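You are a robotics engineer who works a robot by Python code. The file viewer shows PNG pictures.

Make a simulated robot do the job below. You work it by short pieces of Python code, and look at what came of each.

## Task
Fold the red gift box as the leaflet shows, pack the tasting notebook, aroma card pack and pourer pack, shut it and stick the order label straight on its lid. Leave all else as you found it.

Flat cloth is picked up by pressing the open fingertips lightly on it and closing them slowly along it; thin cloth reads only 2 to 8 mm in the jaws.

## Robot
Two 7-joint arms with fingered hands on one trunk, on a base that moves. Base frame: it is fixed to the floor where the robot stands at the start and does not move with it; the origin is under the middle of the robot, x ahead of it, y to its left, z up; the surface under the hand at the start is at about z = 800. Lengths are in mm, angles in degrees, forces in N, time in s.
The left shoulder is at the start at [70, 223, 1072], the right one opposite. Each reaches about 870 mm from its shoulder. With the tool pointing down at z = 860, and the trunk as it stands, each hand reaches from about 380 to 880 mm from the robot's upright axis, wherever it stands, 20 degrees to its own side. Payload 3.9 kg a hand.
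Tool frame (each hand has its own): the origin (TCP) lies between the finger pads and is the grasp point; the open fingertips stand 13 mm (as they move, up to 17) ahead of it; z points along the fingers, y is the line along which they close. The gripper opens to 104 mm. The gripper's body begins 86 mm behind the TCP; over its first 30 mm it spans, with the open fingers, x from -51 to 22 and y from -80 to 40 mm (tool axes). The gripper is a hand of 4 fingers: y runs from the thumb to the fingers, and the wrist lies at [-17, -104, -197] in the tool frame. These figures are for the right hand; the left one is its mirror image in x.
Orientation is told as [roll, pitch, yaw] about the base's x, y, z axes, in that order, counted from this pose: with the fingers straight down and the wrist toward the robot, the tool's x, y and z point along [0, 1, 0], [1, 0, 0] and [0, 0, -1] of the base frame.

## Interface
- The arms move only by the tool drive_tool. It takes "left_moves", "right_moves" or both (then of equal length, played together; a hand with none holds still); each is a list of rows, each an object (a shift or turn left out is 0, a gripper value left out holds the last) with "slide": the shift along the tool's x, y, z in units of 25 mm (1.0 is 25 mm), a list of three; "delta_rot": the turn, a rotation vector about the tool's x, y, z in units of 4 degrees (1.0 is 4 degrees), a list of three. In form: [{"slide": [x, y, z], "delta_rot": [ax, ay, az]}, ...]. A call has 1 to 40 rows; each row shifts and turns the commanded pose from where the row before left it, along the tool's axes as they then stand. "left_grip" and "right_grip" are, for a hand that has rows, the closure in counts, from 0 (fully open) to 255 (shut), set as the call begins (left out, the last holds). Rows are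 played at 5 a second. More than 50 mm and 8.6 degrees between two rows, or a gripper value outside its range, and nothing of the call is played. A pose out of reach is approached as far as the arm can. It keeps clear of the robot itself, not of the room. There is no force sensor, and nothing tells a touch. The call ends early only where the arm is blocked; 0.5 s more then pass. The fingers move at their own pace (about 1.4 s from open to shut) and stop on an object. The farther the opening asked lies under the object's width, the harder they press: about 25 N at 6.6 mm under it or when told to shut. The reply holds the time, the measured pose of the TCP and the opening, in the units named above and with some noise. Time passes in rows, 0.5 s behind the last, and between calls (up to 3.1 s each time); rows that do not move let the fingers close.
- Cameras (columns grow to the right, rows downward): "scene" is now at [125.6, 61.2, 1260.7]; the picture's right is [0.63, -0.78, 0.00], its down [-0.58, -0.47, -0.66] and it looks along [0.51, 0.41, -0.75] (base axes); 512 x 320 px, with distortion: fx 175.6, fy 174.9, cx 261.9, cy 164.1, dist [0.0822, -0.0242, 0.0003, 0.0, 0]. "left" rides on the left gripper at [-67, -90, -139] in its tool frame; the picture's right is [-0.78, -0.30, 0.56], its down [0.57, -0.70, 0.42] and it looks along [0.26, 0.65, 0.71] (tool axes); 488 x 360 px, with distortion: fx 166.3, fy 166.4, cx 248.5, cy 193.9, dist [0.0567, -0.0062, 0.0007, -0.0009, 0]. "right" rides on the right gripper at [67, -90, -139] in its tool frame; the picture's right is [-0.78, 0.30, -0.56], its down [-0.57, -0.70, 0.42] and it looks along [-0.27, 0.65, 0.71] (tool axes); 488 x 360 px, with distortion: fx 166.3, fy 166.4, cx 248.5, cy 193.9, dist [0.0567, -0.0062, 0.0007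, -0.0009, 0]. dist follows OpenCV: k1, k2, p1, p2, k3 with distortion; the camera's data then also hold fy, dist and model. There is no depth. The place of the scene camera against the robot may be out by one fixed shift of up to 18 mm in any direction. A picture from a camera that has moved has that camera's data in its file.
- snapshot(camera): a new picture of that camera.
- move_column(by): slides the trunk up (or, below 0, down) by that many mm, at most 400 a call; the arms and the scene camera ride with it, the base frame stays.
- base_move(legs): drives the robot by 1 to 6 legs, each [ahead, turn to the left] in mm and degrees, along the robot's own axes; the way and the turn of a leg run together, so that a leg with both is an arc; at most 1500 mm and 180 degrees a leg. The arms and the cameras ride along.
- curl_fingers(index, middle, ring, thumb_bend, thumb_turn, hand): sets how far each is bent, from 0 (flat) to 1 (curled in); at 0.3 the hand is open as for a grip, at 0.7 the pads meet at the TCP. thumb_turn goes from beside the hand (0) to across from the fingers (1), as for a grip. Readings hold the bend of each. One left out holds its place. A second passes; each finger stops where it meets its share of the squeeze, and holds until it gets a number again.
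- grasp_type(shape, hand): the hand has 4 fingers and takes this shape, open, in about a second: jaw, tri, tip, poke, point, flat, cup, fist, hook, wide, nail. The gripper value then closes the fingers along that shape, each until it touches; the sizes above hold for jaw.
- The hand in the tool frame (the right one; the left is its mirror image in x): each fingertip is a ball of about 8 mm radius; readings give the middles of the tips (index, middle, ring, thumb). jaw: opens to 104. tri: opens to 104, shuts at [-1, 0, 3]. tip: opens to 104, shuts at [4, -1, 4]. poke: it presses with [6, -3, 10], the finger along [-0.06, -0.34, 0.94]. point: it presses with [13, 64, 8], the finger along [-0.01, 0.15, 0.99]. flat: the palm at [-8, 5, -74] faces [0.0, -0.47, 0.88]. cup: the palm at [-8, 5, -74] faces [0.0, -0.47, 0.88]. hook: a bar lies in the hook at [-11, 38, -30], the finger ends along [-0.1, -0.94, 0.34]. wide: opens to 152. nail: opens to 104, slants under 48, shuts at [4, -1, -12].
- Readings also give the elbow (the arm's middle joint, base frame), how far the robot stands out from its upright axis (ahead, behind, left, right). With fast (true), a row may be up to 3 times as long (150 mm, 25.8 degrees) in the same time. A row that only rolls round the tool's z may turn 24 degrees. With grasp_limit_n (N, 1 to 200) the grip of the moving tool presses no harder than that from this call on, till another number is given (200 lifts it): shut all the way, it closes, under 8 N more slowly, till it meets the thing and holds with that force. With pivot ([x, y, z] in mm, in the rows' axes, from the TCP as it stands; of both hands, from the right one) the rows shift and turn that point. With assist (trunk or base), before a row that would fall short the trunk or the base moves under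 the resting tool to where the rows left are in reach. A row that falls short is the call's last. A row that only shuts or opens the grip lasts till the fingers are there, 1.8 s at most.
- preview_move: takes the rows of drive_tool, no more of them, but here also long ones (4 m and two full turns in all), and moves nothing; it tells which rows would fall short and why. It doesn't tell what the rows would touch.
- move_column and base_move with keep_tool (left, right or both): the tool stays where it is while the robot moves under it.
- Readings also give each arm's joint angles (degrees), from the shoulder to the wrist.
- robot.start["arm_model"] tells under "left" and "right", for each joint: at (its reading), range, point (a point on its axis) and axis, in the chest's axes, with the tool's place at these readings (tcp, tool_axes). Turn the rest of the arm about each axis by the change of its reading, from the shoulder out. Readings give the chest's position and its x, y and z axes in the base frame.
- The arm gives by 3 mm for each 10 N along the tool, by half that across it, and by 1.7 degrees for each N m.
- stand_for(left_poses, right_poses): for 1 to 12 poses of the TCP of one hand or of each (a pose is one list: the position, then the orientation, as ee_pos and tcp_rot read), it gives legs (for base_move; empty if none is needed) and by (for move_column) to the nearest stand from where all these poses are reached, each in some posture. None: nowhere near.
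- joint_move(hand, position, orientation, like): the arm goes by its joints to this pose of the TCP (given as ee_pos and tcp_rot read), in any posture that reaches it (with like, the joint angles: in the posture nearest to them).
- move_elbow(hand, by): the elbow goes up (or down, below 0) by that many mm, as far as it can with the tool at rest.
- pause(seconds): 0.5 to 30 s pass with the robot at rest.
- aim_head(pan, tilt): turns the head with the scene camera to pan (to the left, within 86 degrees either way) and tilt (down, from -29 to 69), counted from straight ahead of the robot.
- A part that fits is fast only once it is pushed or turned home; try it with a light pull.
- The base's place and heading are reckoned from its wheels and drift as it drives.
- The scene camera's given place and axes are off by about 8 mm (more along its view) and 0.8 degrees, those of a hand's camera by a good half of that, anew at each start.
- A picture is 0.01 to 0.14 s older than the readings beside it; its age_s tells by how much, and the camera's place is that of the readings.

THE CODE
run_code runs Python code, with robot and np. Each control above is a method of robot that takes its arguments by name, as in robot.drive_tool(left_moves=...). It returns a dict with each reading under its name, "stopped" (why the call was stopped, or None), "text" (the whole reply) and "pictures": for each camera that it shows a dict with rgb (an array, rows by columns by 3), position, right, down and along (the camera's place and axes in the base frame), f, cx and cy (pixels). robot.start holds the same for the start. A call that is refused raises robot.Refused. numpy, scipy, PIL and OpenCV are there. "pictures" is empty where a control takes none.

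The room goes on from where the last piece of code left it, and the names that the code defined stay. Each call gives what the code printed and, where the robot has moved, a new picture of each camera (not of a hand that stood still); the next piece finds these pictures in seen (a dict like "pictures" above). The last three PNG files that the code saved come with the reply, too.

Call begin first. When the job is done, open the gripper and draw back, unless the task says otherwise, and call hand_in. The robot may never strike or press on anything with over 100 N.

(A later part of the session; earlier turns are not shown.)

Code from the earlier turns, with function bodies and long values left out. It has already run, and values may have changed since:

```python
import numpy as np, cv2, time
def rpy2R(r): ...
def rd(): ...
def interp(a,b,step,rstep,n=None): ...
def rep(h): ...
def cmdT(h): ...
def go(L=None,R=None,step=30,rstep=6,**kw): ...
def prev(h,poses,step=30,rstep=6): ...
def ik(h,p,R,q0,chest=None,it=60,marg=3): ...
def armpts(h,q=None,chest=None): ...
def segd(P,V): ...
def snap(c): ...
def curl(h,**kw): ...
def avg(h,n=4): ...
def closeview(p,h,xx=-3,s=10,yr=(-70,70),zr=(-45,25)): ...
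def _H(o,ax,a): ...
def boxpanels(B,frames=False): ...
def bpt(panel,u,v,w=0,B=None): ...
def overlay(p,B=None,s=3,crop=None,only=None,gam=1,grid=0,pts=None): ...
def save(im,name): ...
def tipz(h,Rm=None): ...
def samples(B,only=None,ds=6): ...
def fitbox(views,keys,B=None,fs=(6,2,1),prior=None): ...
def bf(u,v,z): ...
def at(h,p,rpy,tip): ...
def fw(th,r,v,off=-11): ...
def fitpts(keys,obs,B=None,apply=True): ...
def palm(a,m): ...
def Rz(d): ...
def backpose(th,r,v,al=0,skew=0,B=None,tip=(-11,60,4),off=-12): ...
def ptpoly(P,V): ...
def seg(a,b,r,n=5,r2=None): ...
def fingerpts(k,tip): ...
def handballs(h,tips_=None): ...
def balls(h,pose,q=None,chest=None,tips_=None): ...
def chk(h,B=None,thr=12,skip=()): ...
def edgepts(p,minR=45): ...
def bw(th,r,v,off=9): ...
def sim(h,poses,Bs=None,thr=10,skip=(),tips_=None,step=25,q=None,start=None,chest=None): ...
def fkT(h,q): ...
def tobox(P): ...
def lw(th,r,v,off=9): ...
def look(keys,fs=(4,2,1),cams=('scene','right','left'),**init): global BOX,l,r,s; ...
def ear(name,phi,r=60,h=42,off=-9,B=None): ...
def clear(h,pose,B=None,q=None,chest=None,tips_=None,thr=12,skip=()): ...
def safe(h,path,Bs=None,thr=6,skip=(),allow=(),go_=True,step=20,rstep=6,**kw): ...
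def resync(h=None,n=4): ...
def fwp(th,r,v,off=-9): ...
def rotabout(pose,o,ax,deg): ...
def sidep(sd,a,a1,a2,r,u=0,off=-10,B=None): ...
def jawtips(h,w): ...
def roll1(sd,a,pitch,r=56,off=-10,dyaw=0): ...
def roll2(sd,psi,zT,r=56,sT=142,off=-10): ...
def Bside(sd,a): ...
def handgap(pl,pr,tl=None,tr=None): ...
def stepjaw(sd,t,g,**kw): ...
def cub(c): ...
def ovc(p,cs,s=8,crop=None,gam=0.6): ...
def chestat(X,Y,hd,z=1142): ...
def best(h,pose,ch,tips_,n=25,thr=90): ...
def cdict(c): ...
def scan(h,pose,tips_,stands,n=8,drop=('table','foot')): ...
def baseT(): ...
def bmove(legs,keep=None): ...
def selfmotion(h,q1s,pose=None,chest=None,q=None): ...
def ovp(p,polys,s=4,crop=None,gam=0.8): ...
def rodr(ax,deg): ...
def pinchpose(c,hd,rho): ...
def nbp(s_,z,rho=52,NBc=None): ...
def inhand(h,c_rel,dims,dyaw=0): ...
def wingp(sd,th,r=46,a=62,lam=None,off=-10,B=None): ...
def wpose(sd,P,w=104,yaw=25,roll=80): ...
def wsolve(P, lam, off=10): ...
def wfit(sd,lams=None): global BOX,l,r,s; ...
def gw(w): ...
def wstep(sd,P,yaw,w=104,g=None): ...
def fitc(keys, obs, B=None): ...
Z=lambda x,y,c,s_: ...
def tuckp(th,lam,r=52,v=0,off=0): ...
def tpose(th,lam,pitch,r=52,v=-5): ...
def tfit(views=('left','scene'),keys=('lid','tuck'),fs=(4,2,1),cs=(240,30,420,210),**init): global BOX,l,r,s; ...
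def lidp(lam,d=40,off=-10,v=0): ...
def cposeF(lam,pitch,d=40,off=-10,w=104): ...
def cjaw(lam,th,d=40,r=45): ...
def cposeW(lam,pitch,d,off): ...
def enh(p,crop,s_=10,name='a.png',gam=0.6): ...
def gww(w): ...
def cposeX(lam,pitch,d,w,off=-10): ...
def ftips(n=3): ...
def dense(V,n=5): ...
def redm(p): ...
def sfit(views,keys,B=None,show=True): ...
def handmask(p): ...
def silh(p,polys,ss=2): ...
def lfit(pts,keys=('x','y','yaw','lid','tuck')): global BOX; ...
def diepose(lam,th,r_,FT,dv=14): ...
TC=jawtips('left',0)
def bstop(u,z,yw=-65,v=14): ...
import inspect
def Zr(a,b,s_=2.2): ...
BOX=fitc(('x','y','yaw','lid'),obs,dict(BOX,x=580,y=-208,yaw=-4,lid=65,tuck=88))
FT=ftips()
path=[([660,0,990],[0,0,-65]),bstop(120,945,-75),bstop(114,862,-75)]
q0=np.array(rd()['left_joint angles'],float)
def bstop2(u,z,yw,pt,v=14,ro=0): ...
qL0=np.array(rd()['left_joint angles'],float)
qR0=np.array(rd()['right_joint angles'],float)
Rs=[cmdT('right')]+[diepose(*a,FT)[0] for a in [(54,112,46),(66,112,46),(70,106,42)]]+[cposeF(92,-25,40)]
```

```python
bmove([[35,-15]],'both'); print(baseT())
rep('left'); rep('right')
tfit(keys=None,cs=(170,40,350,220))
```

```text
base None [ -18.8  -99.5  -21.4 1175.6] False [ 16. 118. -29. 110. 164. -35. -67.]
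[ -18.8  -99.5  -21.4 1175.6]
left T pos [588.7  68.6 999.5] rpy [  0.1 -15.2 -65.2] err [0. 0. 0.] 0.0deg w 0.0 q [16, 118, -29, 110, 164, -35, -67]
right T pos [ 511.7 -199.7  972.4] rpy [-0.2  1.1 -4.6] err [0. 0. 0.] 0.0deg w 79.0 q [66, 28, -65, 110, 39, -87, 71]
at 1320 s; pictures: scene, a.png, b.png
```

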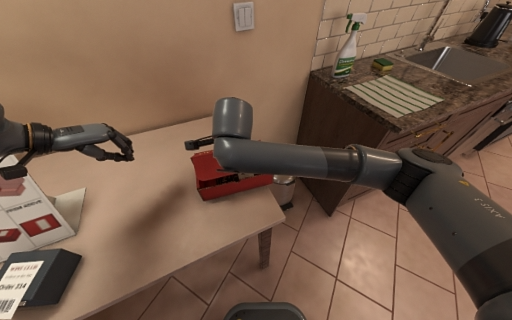

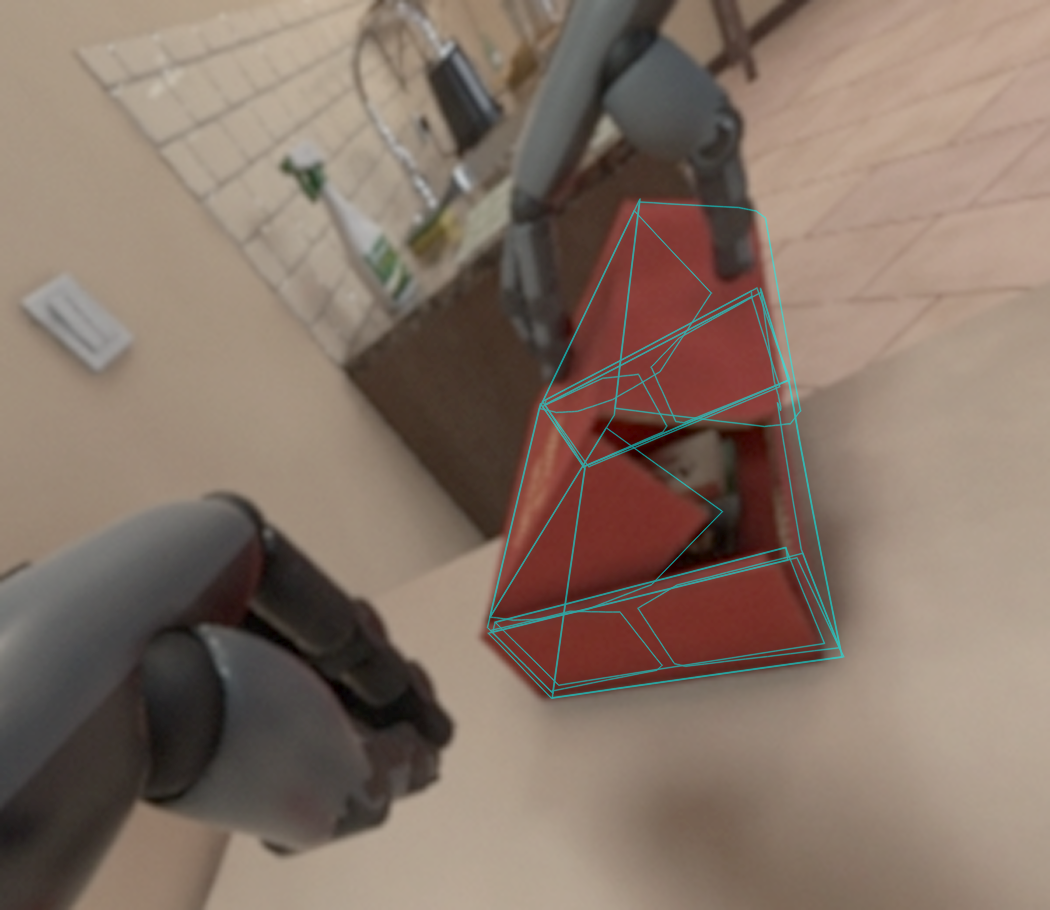

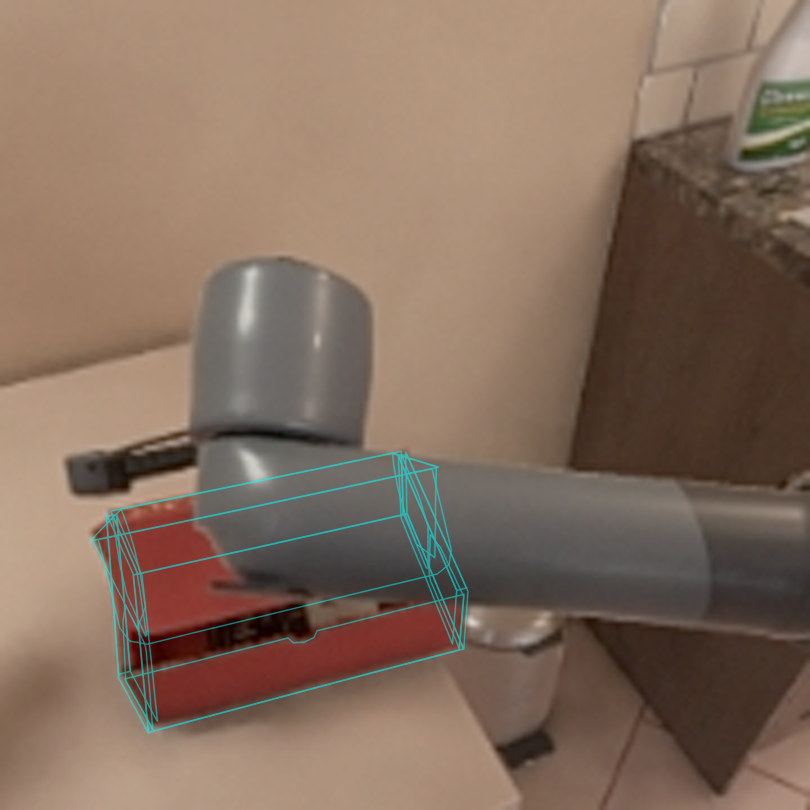

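```python
lfit([('lid',2,600,412),('sideL',2,482,636),('sideL',3,546,700),('sideL',0,833,660),('lid',3,624,199)],keys=('x','y','yaw','lid')); yb=BOX['yaw']
print(np.round(armpts('left',np.array(rd()['left_joint angles'],float))[0]))
path=[([660,0,990],[0,-10,-75]),bstop2(120,945,-82,-5),bstop2(114,862,-82,-5)]
q=sim('left',path,thr=25,tips_=TC)
print(prev('left',path))
print([round(handgap((np.array(p[0]),rpy2R(p[1]) if np.shape(p[1])==(3,) else p[1]),cmdT('right'),TC,FT)) for p in path])
```

```text
{'x': 572.1, 'y': -211.8, 'yaw': -4.2, 'lid': 52.5} [-1.   1.   0.5 -0.3  0.2 -0.1  0.6 -0.8  0.5  1. ]
[[ 102.   18. 1176.]
 [ 133.   80. 1176.]
 [ 156.  153. 1217.]
 [ 241.  317. 1306.]
 [ 346.  286. 1282.]
 [ 542.  215. 1162.]
 [ 560.  175. 1128.]]
  0 [34, 82, -27, 96, 116, -58, -41] ikerr 0 elb [327, 297, 1163] {}
  1 [61, 48, -45, 70, 98, -65, -41] ikerr 0 elb [421, 129, 1122] {}
  2 [56, 44, -47, 66, 96, -59, -46] ikerr 0 elb [412, 123, 1088] {'f0-back': 19, 'f0-lid': 19, 'thumb-back': 19, 'thumb-lid': 19}
every row is in reach
left fingertips at the last pose, as now bent (base frame): [[715.0, 34.0, 862.0], [731.0, 41.0, 863.0], [749.0, 48.0, 866.0], [719.0, 43.0, 864.0]]
[181, 94, 81]
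at 1320 s; pictures: scene
```

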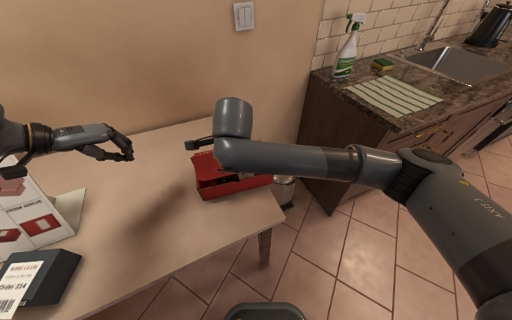

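```python
go(L=path[:2],step=20,rstep=6)
go(L=path[2:],step=12,rstep=6)
l=snap('left'); r=snap('right'); s=snap('scene')
save(overlay(l,s=2.2,crop=(0,0,488,360),gam=0.7),'a.png'); save(overlay(r,s=3.5,crop=(90,90,390,340),gam=0.7),'b.png')
```

```text
left T pos [ 698.2 -196.5  947.6] rpy [ -0.1  -5.  -86.2] err [-1.1  1.3 -0.2] 0.1deg w 0.0 q [62, 48, -46, 69, 99, -65, -41]
left T pos [ 691.6 -196.2  864.8] rpy [ -0.   -5.  -86.2] err [-1.7  1.2  0. ] 0.0deg w 0.0 q [56, 44, -48, 66, 97, -59, -47]
at 1325 s; pictures: scene, left, a.png, b.png
```

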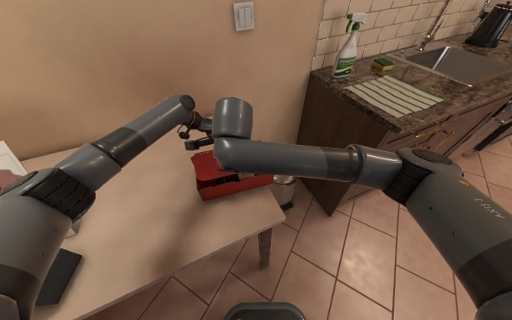

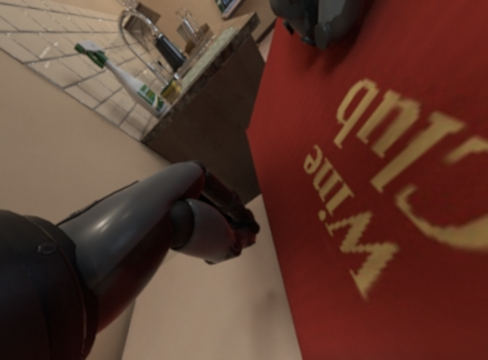

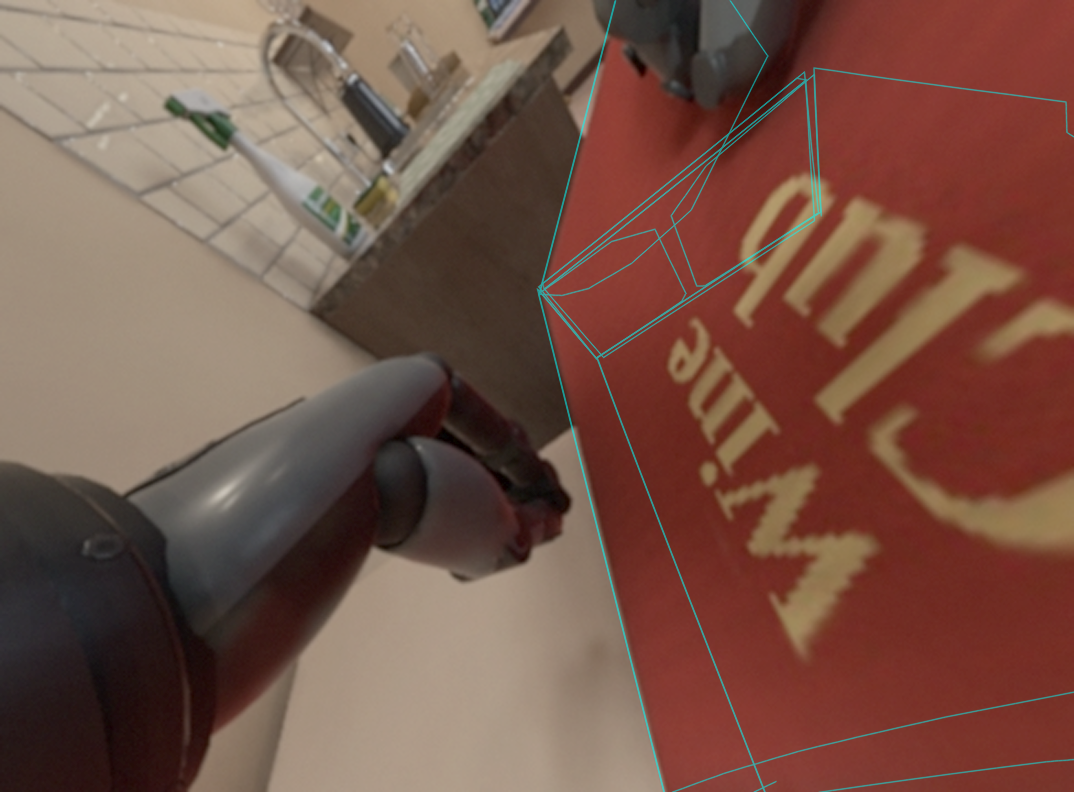

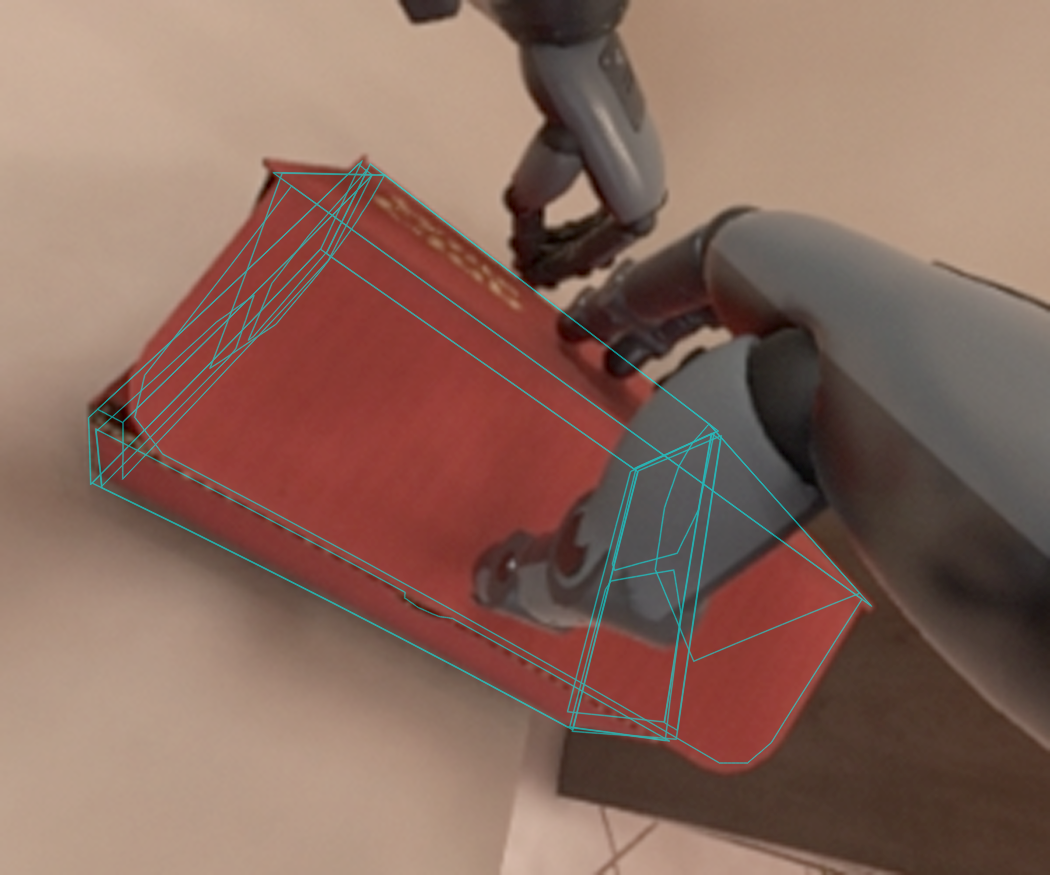

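```python
resync('left')
go(L=[bstop2(97,862,-82,-5)],step=5,rstep=3)
P_=[diepose(*a,FT)[0] for a in [(53,80,50),(54,90,49),(55,100,48),(56,111,46)]]
print([round(handgap(cmdT('left'),p,TC,FT)) for p in P_])
go(R=P_,step=4,rstep=2)
FT2=ftips(); print(np.round(FT2,1))
BOX.update(lid=56,tuck=105)
l=snap('left'); r=snap('right'); s=snap('scene')
save(overlay(l,s=2.2,crop=(0,0,488,360),gam=0.7),'a.png'); save(overlay(r,s=3.5,crop=(90,90,390,340),gam=0.7),'b.png'); save(overlay(s,s=7,crop=(170,110,300,220),gam=0.7),'c.png')
```

```text
left T pos [ 676.9 -195.3  863.8] rpy [ -0.   -5.  -86.1] err [ 0.6  0.8 -1. ] 0.1deg w 0.0 q [54, 47, -48, 72, 96, -57, -43]
[65, 61, 55, 47]
right T pos [ 539.1 -196.1  938.9] rpy [ 0.  -1.2 -3.9] err [-0.6  2.  -0.7] 0.3deg w 84.4 q [65, 26, -69, 103, 34, -80, 71]
[[ 11.5  58.8   2.4]
 [-11.   60.4   3.6]
 [-35.1  59.4   0.9]
 [  2.8 -39.6   3. ]]
at 1333 s; pictures: scene, right, left, a.png, b.png, c.png
```

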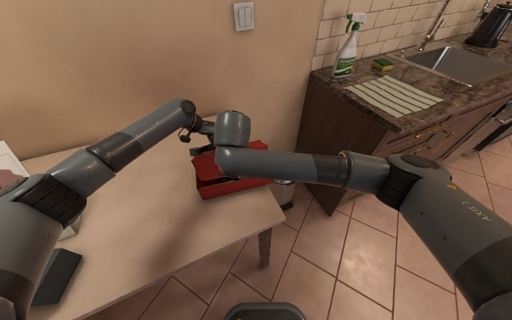

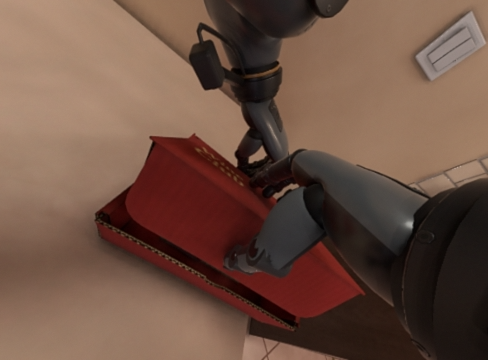

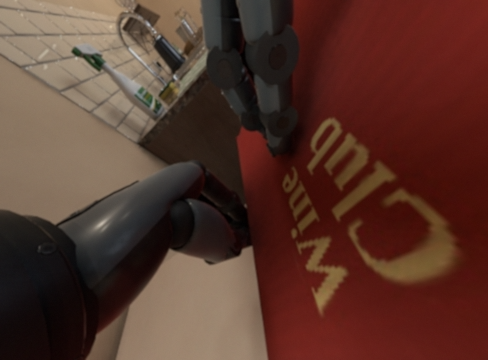

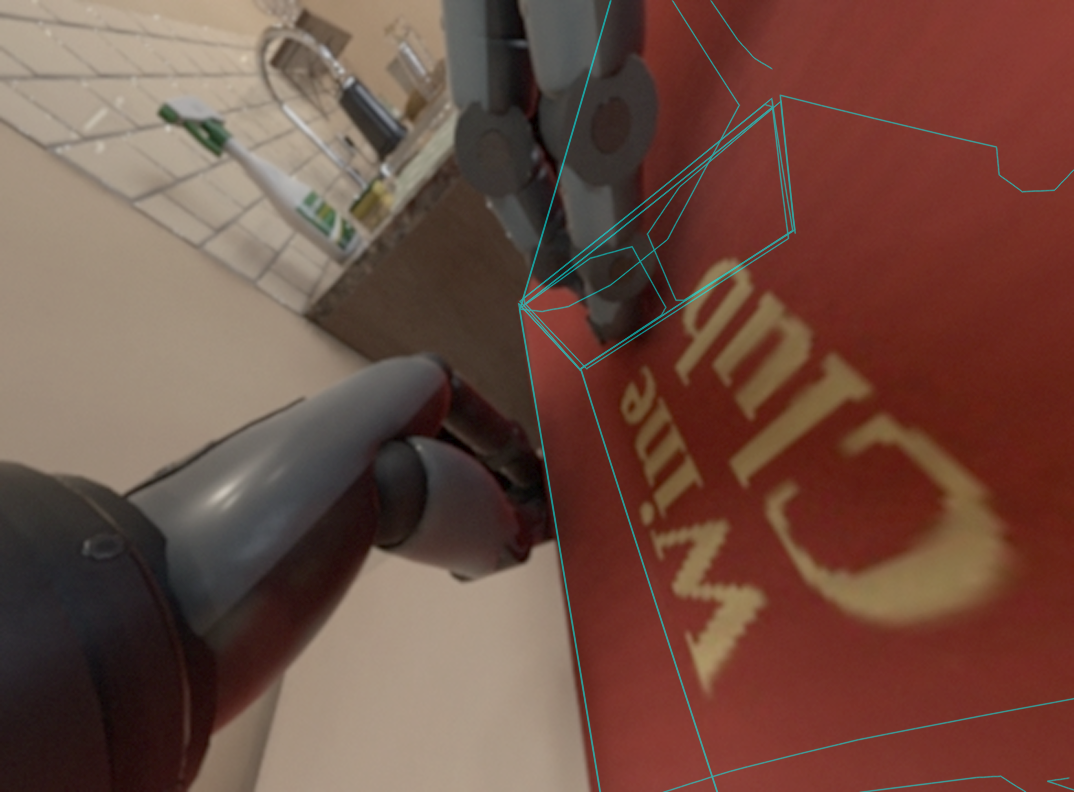

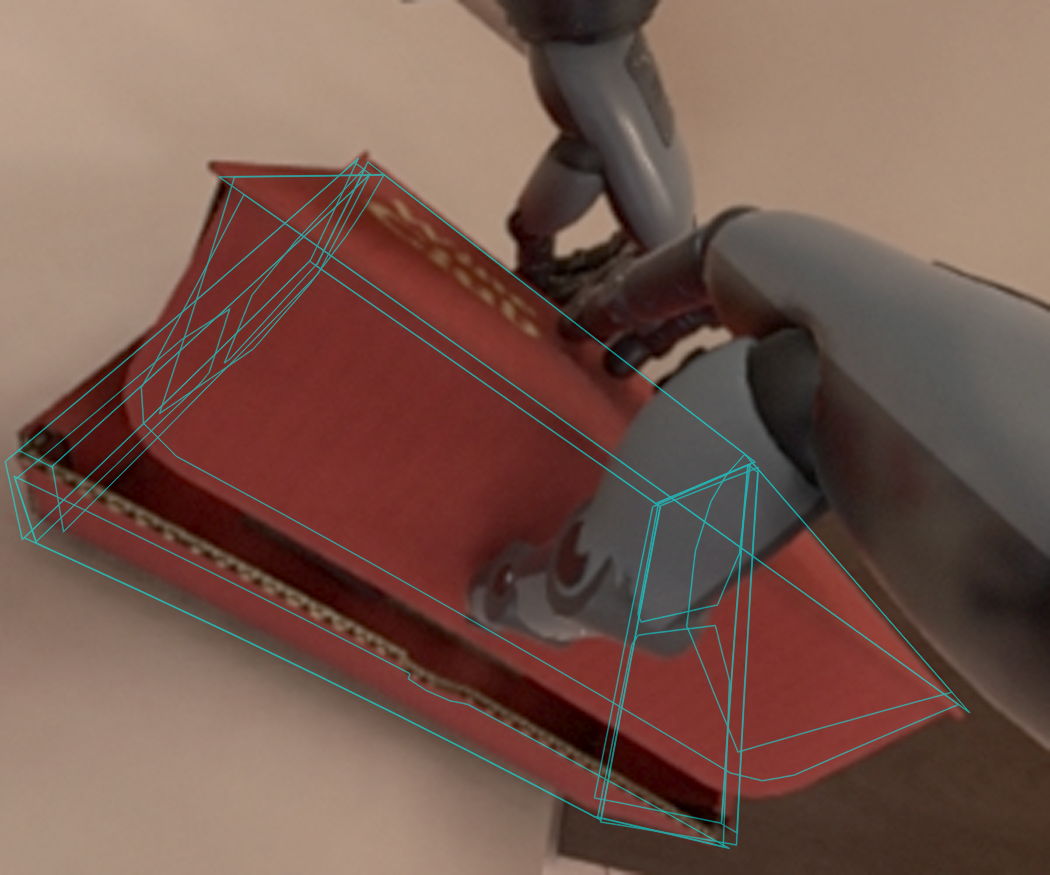

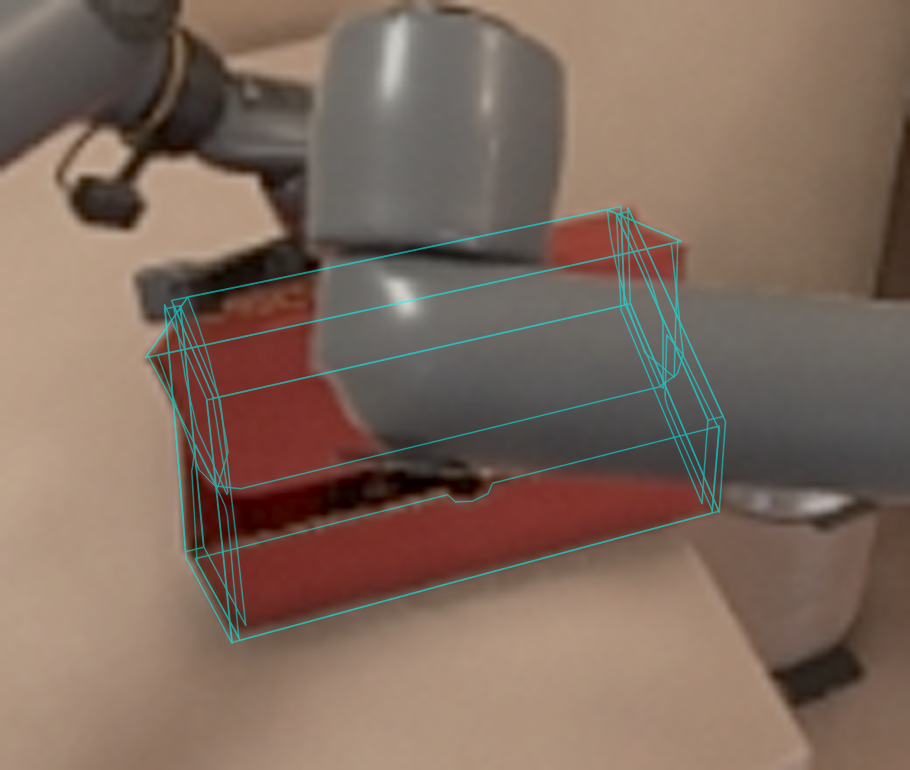

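```python
cr=(90,90)
def rfit(pts,keys=('x','y','yaw','lid','tuck'),extra=()):
    return fitc(keys,[(r,k,i,*Z(a,b,cr,3.5)) for k,i,a,b in pts]+list(extra))
B2=rfit([('lid',2,210,164),('lid',1,366,153),('lid',3,962,716),('sideL',1,18,434),('front',3,403,650),('front',8,722,838),('tuck',4,176,470),('tuck',5,725,790)],keys=('x','y','z','yaw','lid','tuck','front'))
P=boxpanels(B2)
a=np.radians(B2['yaw']); 
def uv(p,B): 
    a=np.radians(B['yaw']); d=np.array(p)-[B['x'],B['y'],B['z']-802]; return np.round([d[0]*np.cos(a)+d[1]*np.sin(a),-d[0]*np.sin(a)+d[1]*np.cos(a),d[2]],1)
print(uv(P['tuck'][4],B2),uv(P['front'][2],B2))
for lam in (58,60,62,64,66,68): print(lam,uv(boxpanels(dict(B2,lid=lam))['tuck'][4],B2))
```

```text
{'x': 575.3, 'y': -210.0, 'z': 804.7, 'yaw': -5.1, 'lid': 57.6, 'tuck': 99.6, 'front': 88.9} [ 0.8  0.3  7.   3.4 -0.5 -0.5 -2.2  0.   2.2  0.7  1.9 -0.1 -5.6 -4.
 -0.4 -0. ]
[-80.4 100.  906.2] [-85.9 127.5 883.5]
58 [-80.6 100.  905.2]
60 [-81.2 100.  899.4]
62 [-81.6 100.  893.5]
64 [-81.8 100.  887.7]
66 [-81.9 100.  881.8]
68 [-81.7 100.  876. ]
at 1333 s; pictures: none, as the robot has not moved
```

```python
P_=[diepose(*a,FT)[0] for a in [(56,119,46),(59,119,45),(61,119,45)]]
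print([round(handgap(cmdT('left'),p,TC,FT)) for p in P_])
go(R=P_,step=3,rstep=1.5)
r=snap('right'); s=snap('scene')
Bk=dict(BOX); BOX=dict(B2,lid=63,tuck=106)
save(overlay(r,s=3.5,crop=(70,90,390,360),gam=0.7),'b.png'); save(overlay(s,s=7,crop=(170,110,300,220),gam=0.7),'c.png'); BOX=Bk
print(rd()['right_fingertips'])
```

```text
[40, 44, 46]
right T pos [ 541.1 -197.8  928.2] rpy [ 0.  -4.8 -3.9] err [-0.7  0.4  1.1] 0.3deg w 83.9 q [63, 26, -71, 104, 28, -78, 73]
[[11.5, 58.8, 2.4], [-11.0, 60.4, 3.6], [-35.1, 59.4, 0.9], [2.8, -39.6, 3.0]]
at 1335 s; pictures: scene, right, b.png, c.png
```

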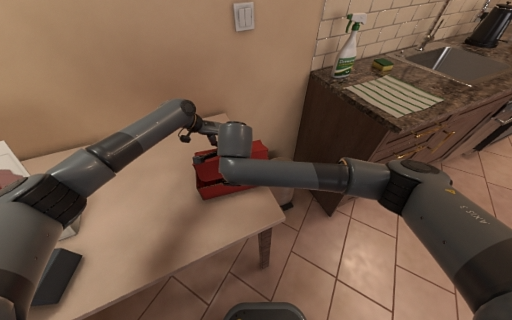

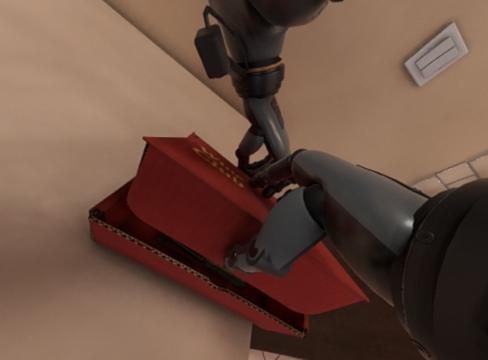

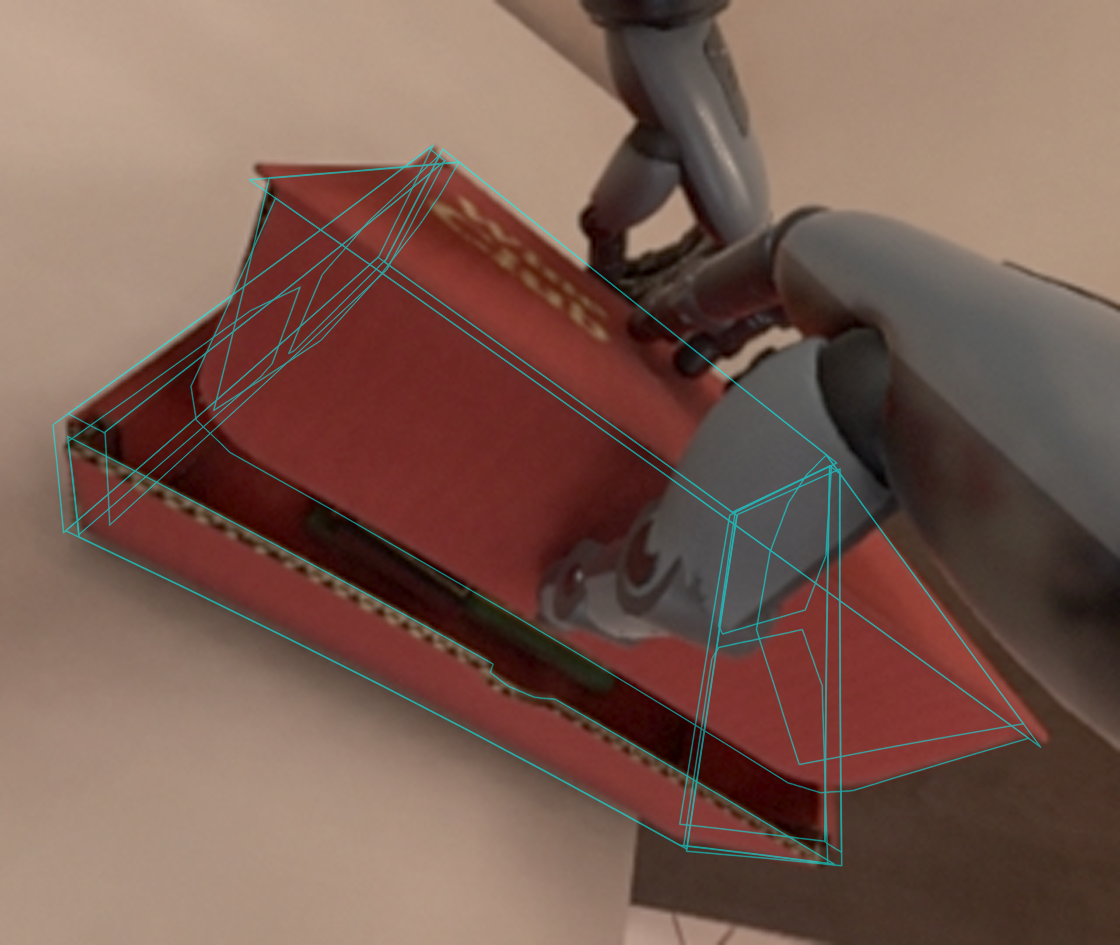

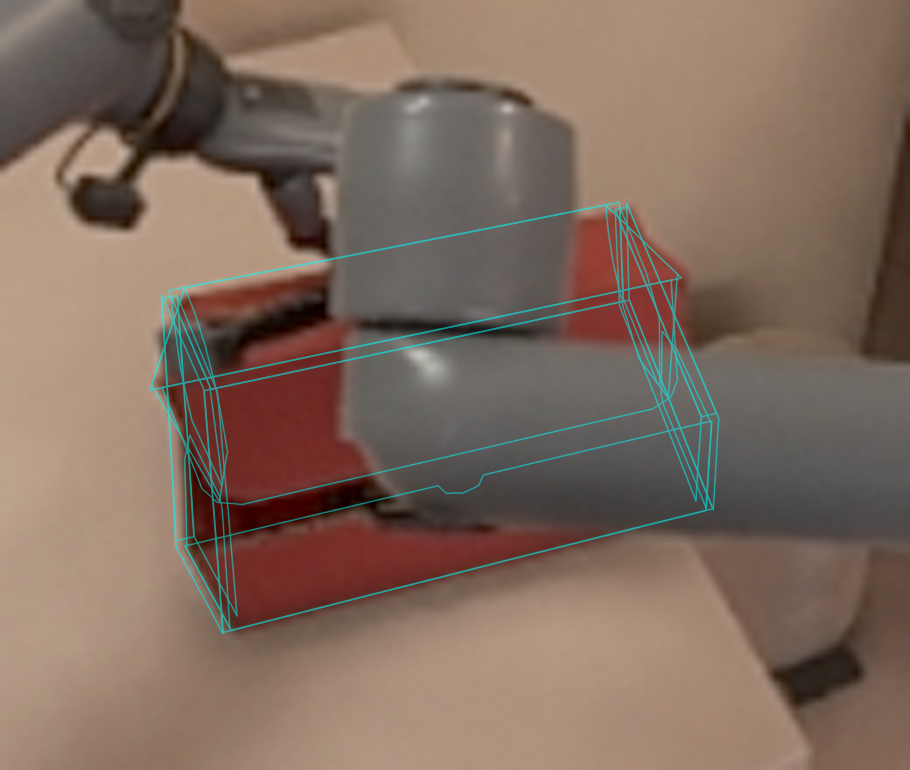

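```python
P_=[diepose(*a,FT)[0] for a in [(64,118,45),(67,116,44),(69.5,113,43)]]
print([round(handgap(cmdT('left'),p,TC,FT)) for p in P_],[clear('right',p,dict(BOX,lid=69,tuck=104),tips_=FT,thr=14) for p in P_[-1:]])
go(R=P_,step=3,rstep=1.5)
r=snap('right'); s=snap('scene')
Bk=dict(BOX); BOX=dict(B2,lid=71,tuck=102)
enh(r,(70,90,390,360),3.5,'a.png',0.7)
save(overlay(r,s=3.5,crop=(70,90,390,360),gam=0.7),'b.png'); enh(s,(170,110,300,220),7,'c.png',0.7); BOX=Bk
print(rd()['right_fingertips'])
```

```text
[50, 55, 59] [['f0-lid 2', 'f1-lid 1', 'f2-lid 3', 'thumb-front 12', 'thumb-tuck -6']]
right T pos [ 531.1 -196.7  912.7] rpy [  0.  -12.8  -4.1] err [-0.9  0.8  1. ] 0.1deg w 83.8 q [59, 28, -76, 108, 14, -75, 79]
[[11.5, 58.8, 2.4], [-11.0, 60.4, 3.6], [-35.1, 59.4, 0.9], [2.8, -39.6, 3.0]]
at 1337 s; pictures: scene, right, a.png, b.png, c.png
```

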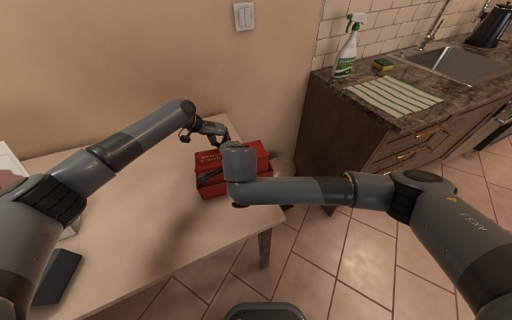

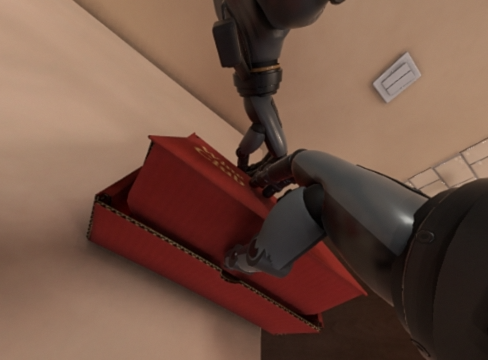

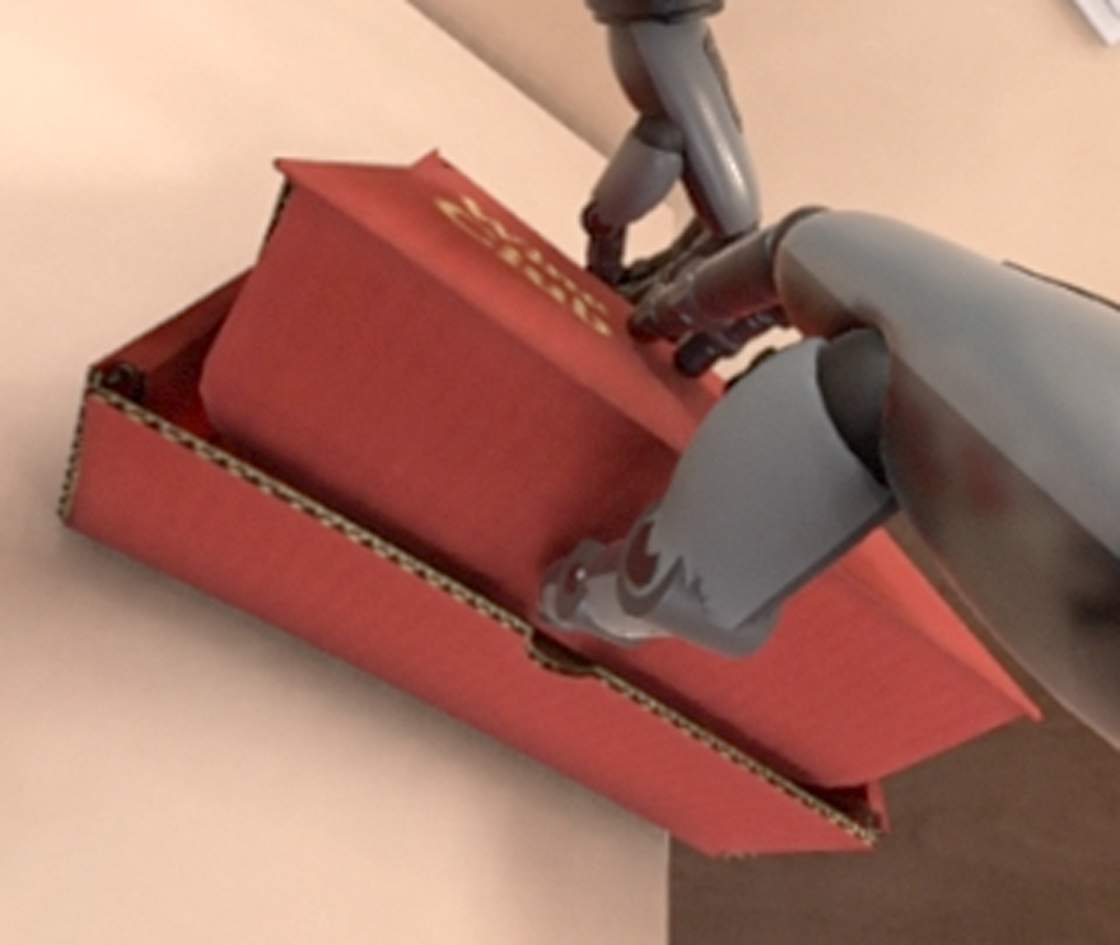

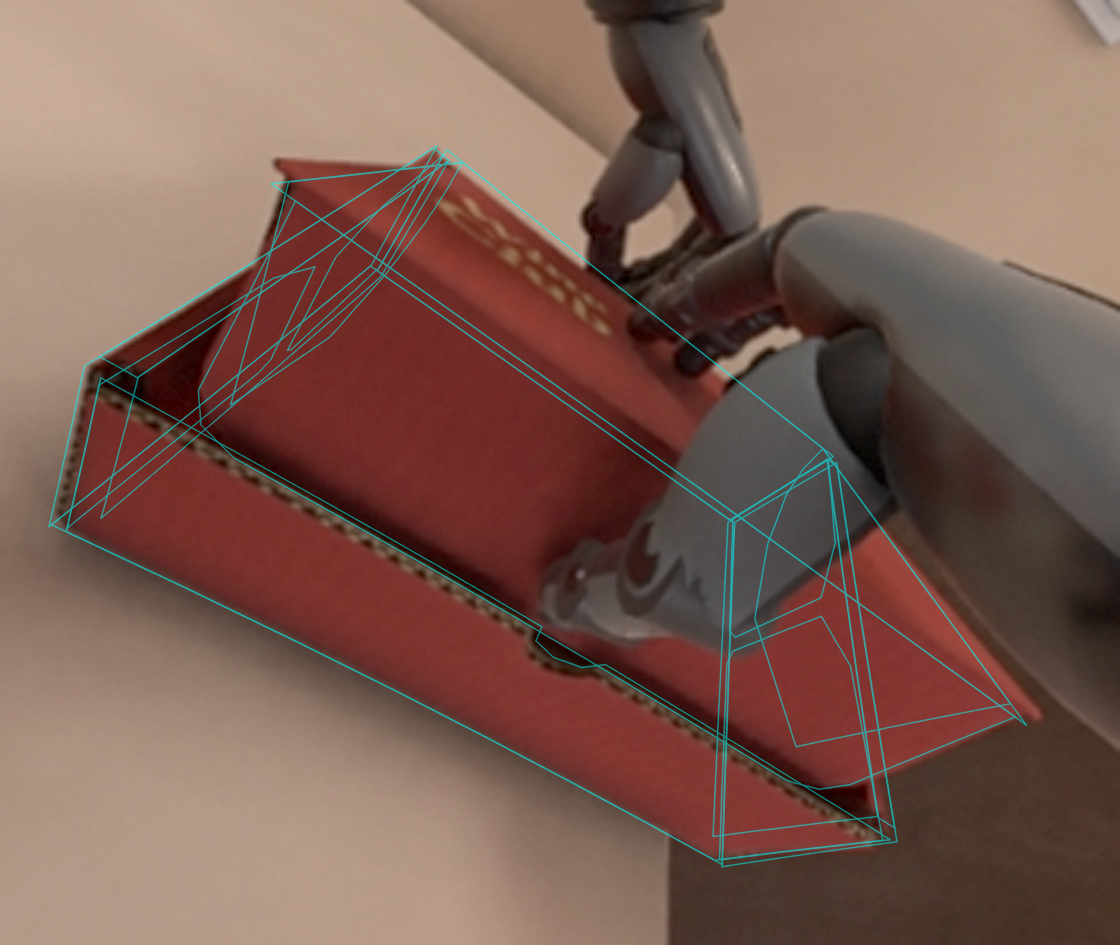

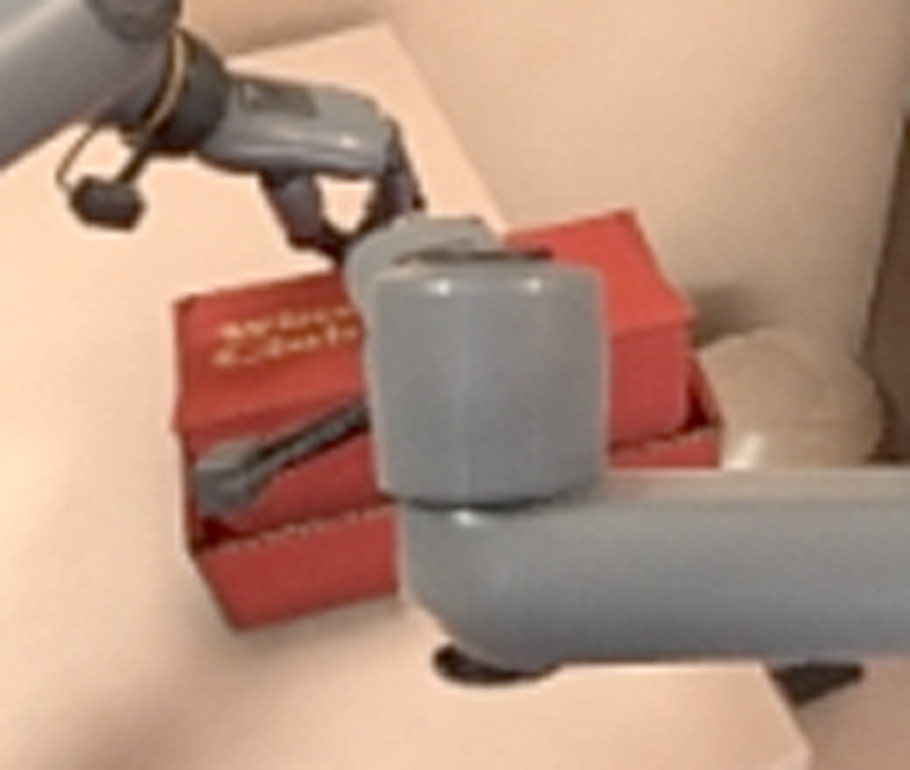

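```python
curl('right',thumb_bend=0.25)
FT=ftips(2); print(np.round(FT,1))
def fp(lam,pitch,d,off=-10): return at('right',lidp(lam,d,off,5),[0,pitch,BOX['yaw']],FT[1])
print(np.round(cmdT('right')[0]),np.round(fp(69.5,-13,86)[0]))
P_=[fp(72,-13,84),fp(76,-13,78),fp(80,-13,70)]
for p,lam in zip(P_,(72,76,80)): print(clear('right',p,dict(BOX,lid=lam,tuck=95),tips_=FT,thr=16))
```

```text
right [0.3, 0.3, 0.3, 0.24, 0.97] [[11.5, 58.8, 2.4], [-11.0, 60.4, 3.6], [-35.1, 59.4, 0.9], [-1.3, -68.9, -1.6]]
[[ 11.5  58.8   2.4]
 [-11.   60.4   3.6]
 [-35.1  59.4   0.9]
 [ -1.3 -68.9  -1.6]]
[ 532. -198.  912.] [ 531. -193.  912.]
['f0-lid 2', 'f1-lid 2', 'f2-lid 4']
['f0-lid 2', 'f1-lid 2', 'f2-lid 4']
['f0-lid 2', 'f1-lid 2', 'f2-lid 4']
at 1339 s; pictures: scene, right
```

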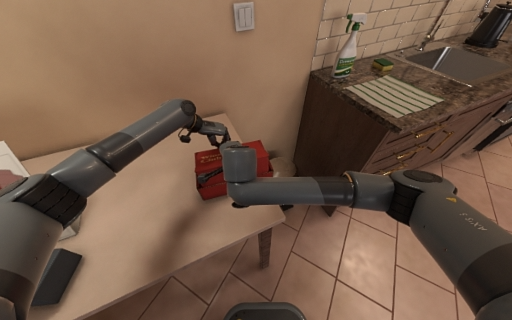

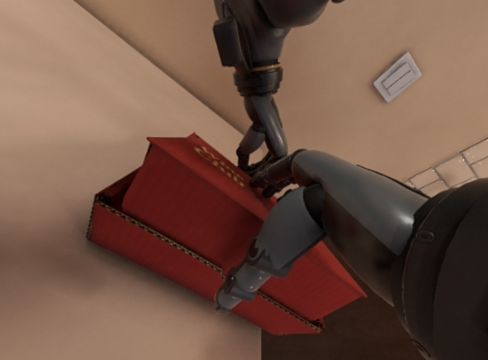

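```python
def fp(lam,pitch,d,off=-10,v=0): return at('right',lidp(lam,d,off,v),[0,pitch,BOX['yaw']],FT[1])
go(R=[fp(72,-13,84),fp(76,-13,80),fp(81,-13,76)],step=3,rstep=1.5)
r=snap('right'); s=snap('scene'); l=snap('left')
enh(r,(70,90,390,360),3.5,'a.png',0.7); enh(s,(170,110,300,220),7,'c.png',0.7)
print(rd()['right_fingertips'])
```

```text
right T pos [ 512.8 -194.9  897.8] rpy [  0.1 -13.2  -4.2] err [-2.2  1.7 -1.3] 0.2deg w 113.3 q [57, 29, -77, 110, 11, -76, 81]
[[11.9, 57.9, 3.2], [-10.9, 63.5, 4.5], [-35.1, 59.4, 0.9], [-1.3, -68.9, -1.6]]
at 1341 s; pictures: scene, right, a.png, c.png
```

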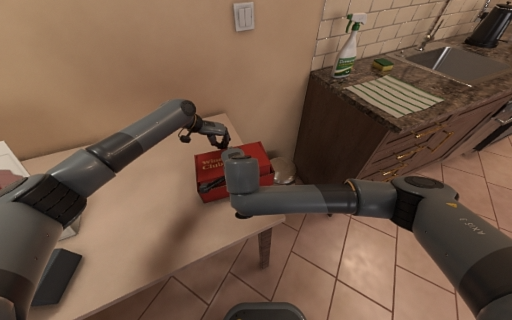

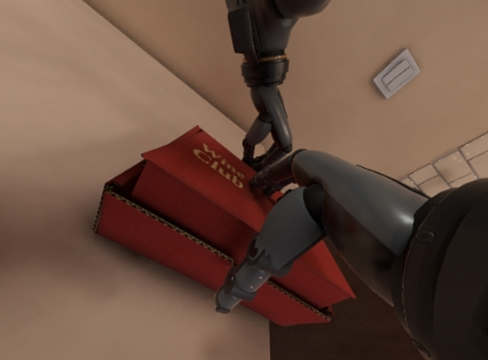

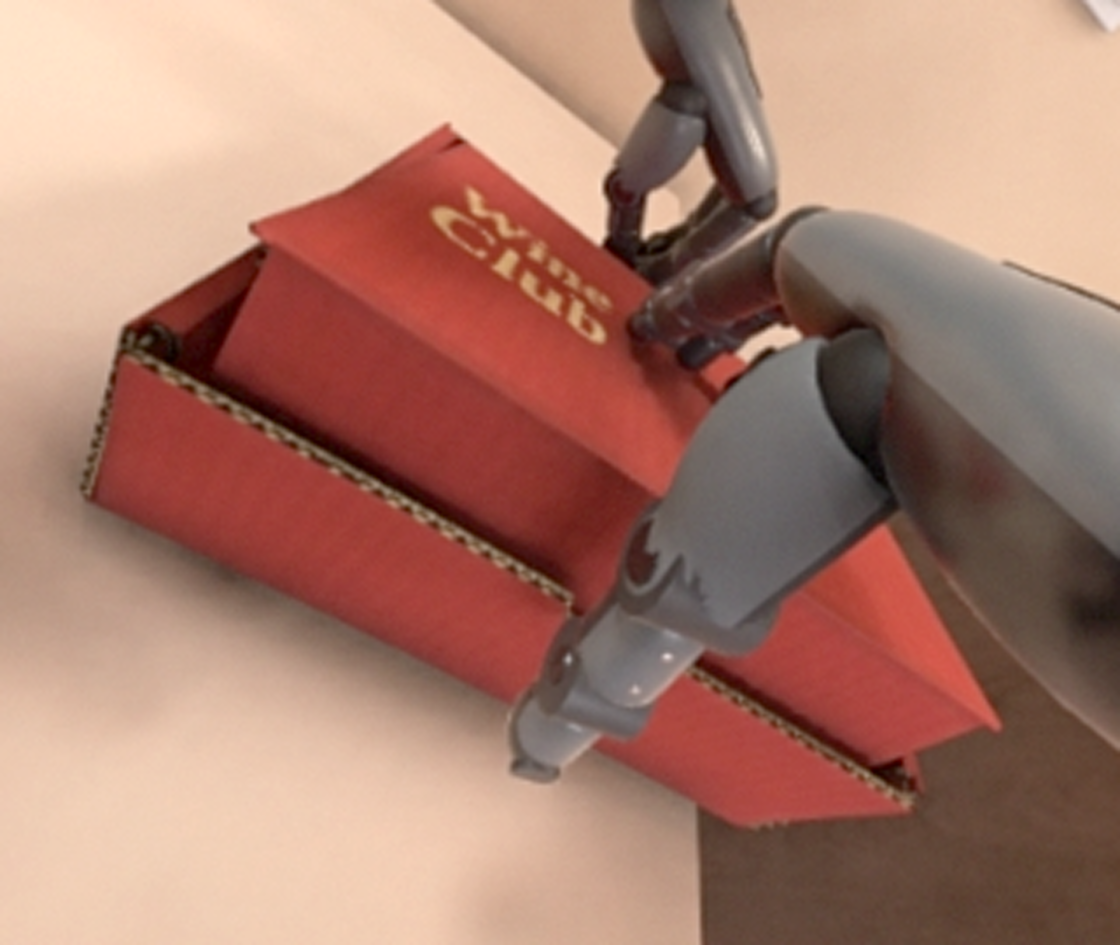

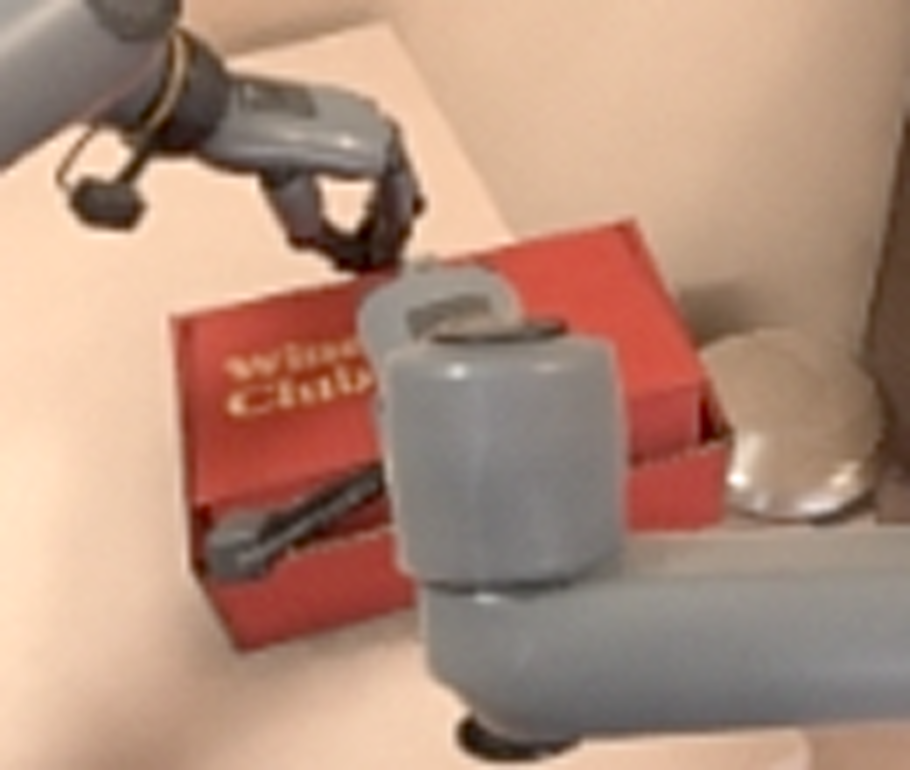

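```python
cr=(70,90)
def Zs(a,b,c=(170,110),k=7): return Z(a,b,c,k)
B2=rfit([('lid',2,250,228),('lid',3,999,728),('sideL',1,122,330),('sideL',0,80,490),('front',8,908,806),('front',3,570,603),('sideL',2,447,124)],keys=('x','y','z','yaw','lid','front'))
BOX.update(x=B2['x']-3,y=B2['y']-1,yaw=B2['yaw'],lid=B2['lid'],tuck=92)
p0,R0=cmdT('right')
print(tobox(p0+R0@FT[1]))
go(R=[(p0+[0,0,-7],R0)],step=2,rstep=1.5)
r=snap('right'); s=snap('scene')
enh(r,(70,90,390,360),3.5,'a.png',0.7); enh(s,(170,110,300,220),7,'c.png',0.7)
print(rd()['right_fingertips'])
```

```text
{'x': 566.1, 'y': -209.7, 'z': 799.9, 'yaw': -4.8, 'lid': 78.6, 'front': 88.2} [ 2.9  0.  -3.2 -0.6 -0.4 -0.5 -1.6  3.   1.6  0.8  0.  -2.1  0.5  1.2]
[ 1.070e+01 -3.000e-01  9.092e+02]
right T pos [ 514.5 -195.4  891.7] rpy [  0.1 -13.3  -3.9] err [-0.5  1.2 -0.4] 13.9deg w 113.6 q [56, 29, -78, 109, 10, -75, 81]
[[11.6, 58.8, 3.4], [-11.3, 59.0, 2.7], [-35.1, 59.4, 0.9], [-1.3, -68.9, -1.6]]
at 1343 s; pictures: scene, right, a.png, c.png
```

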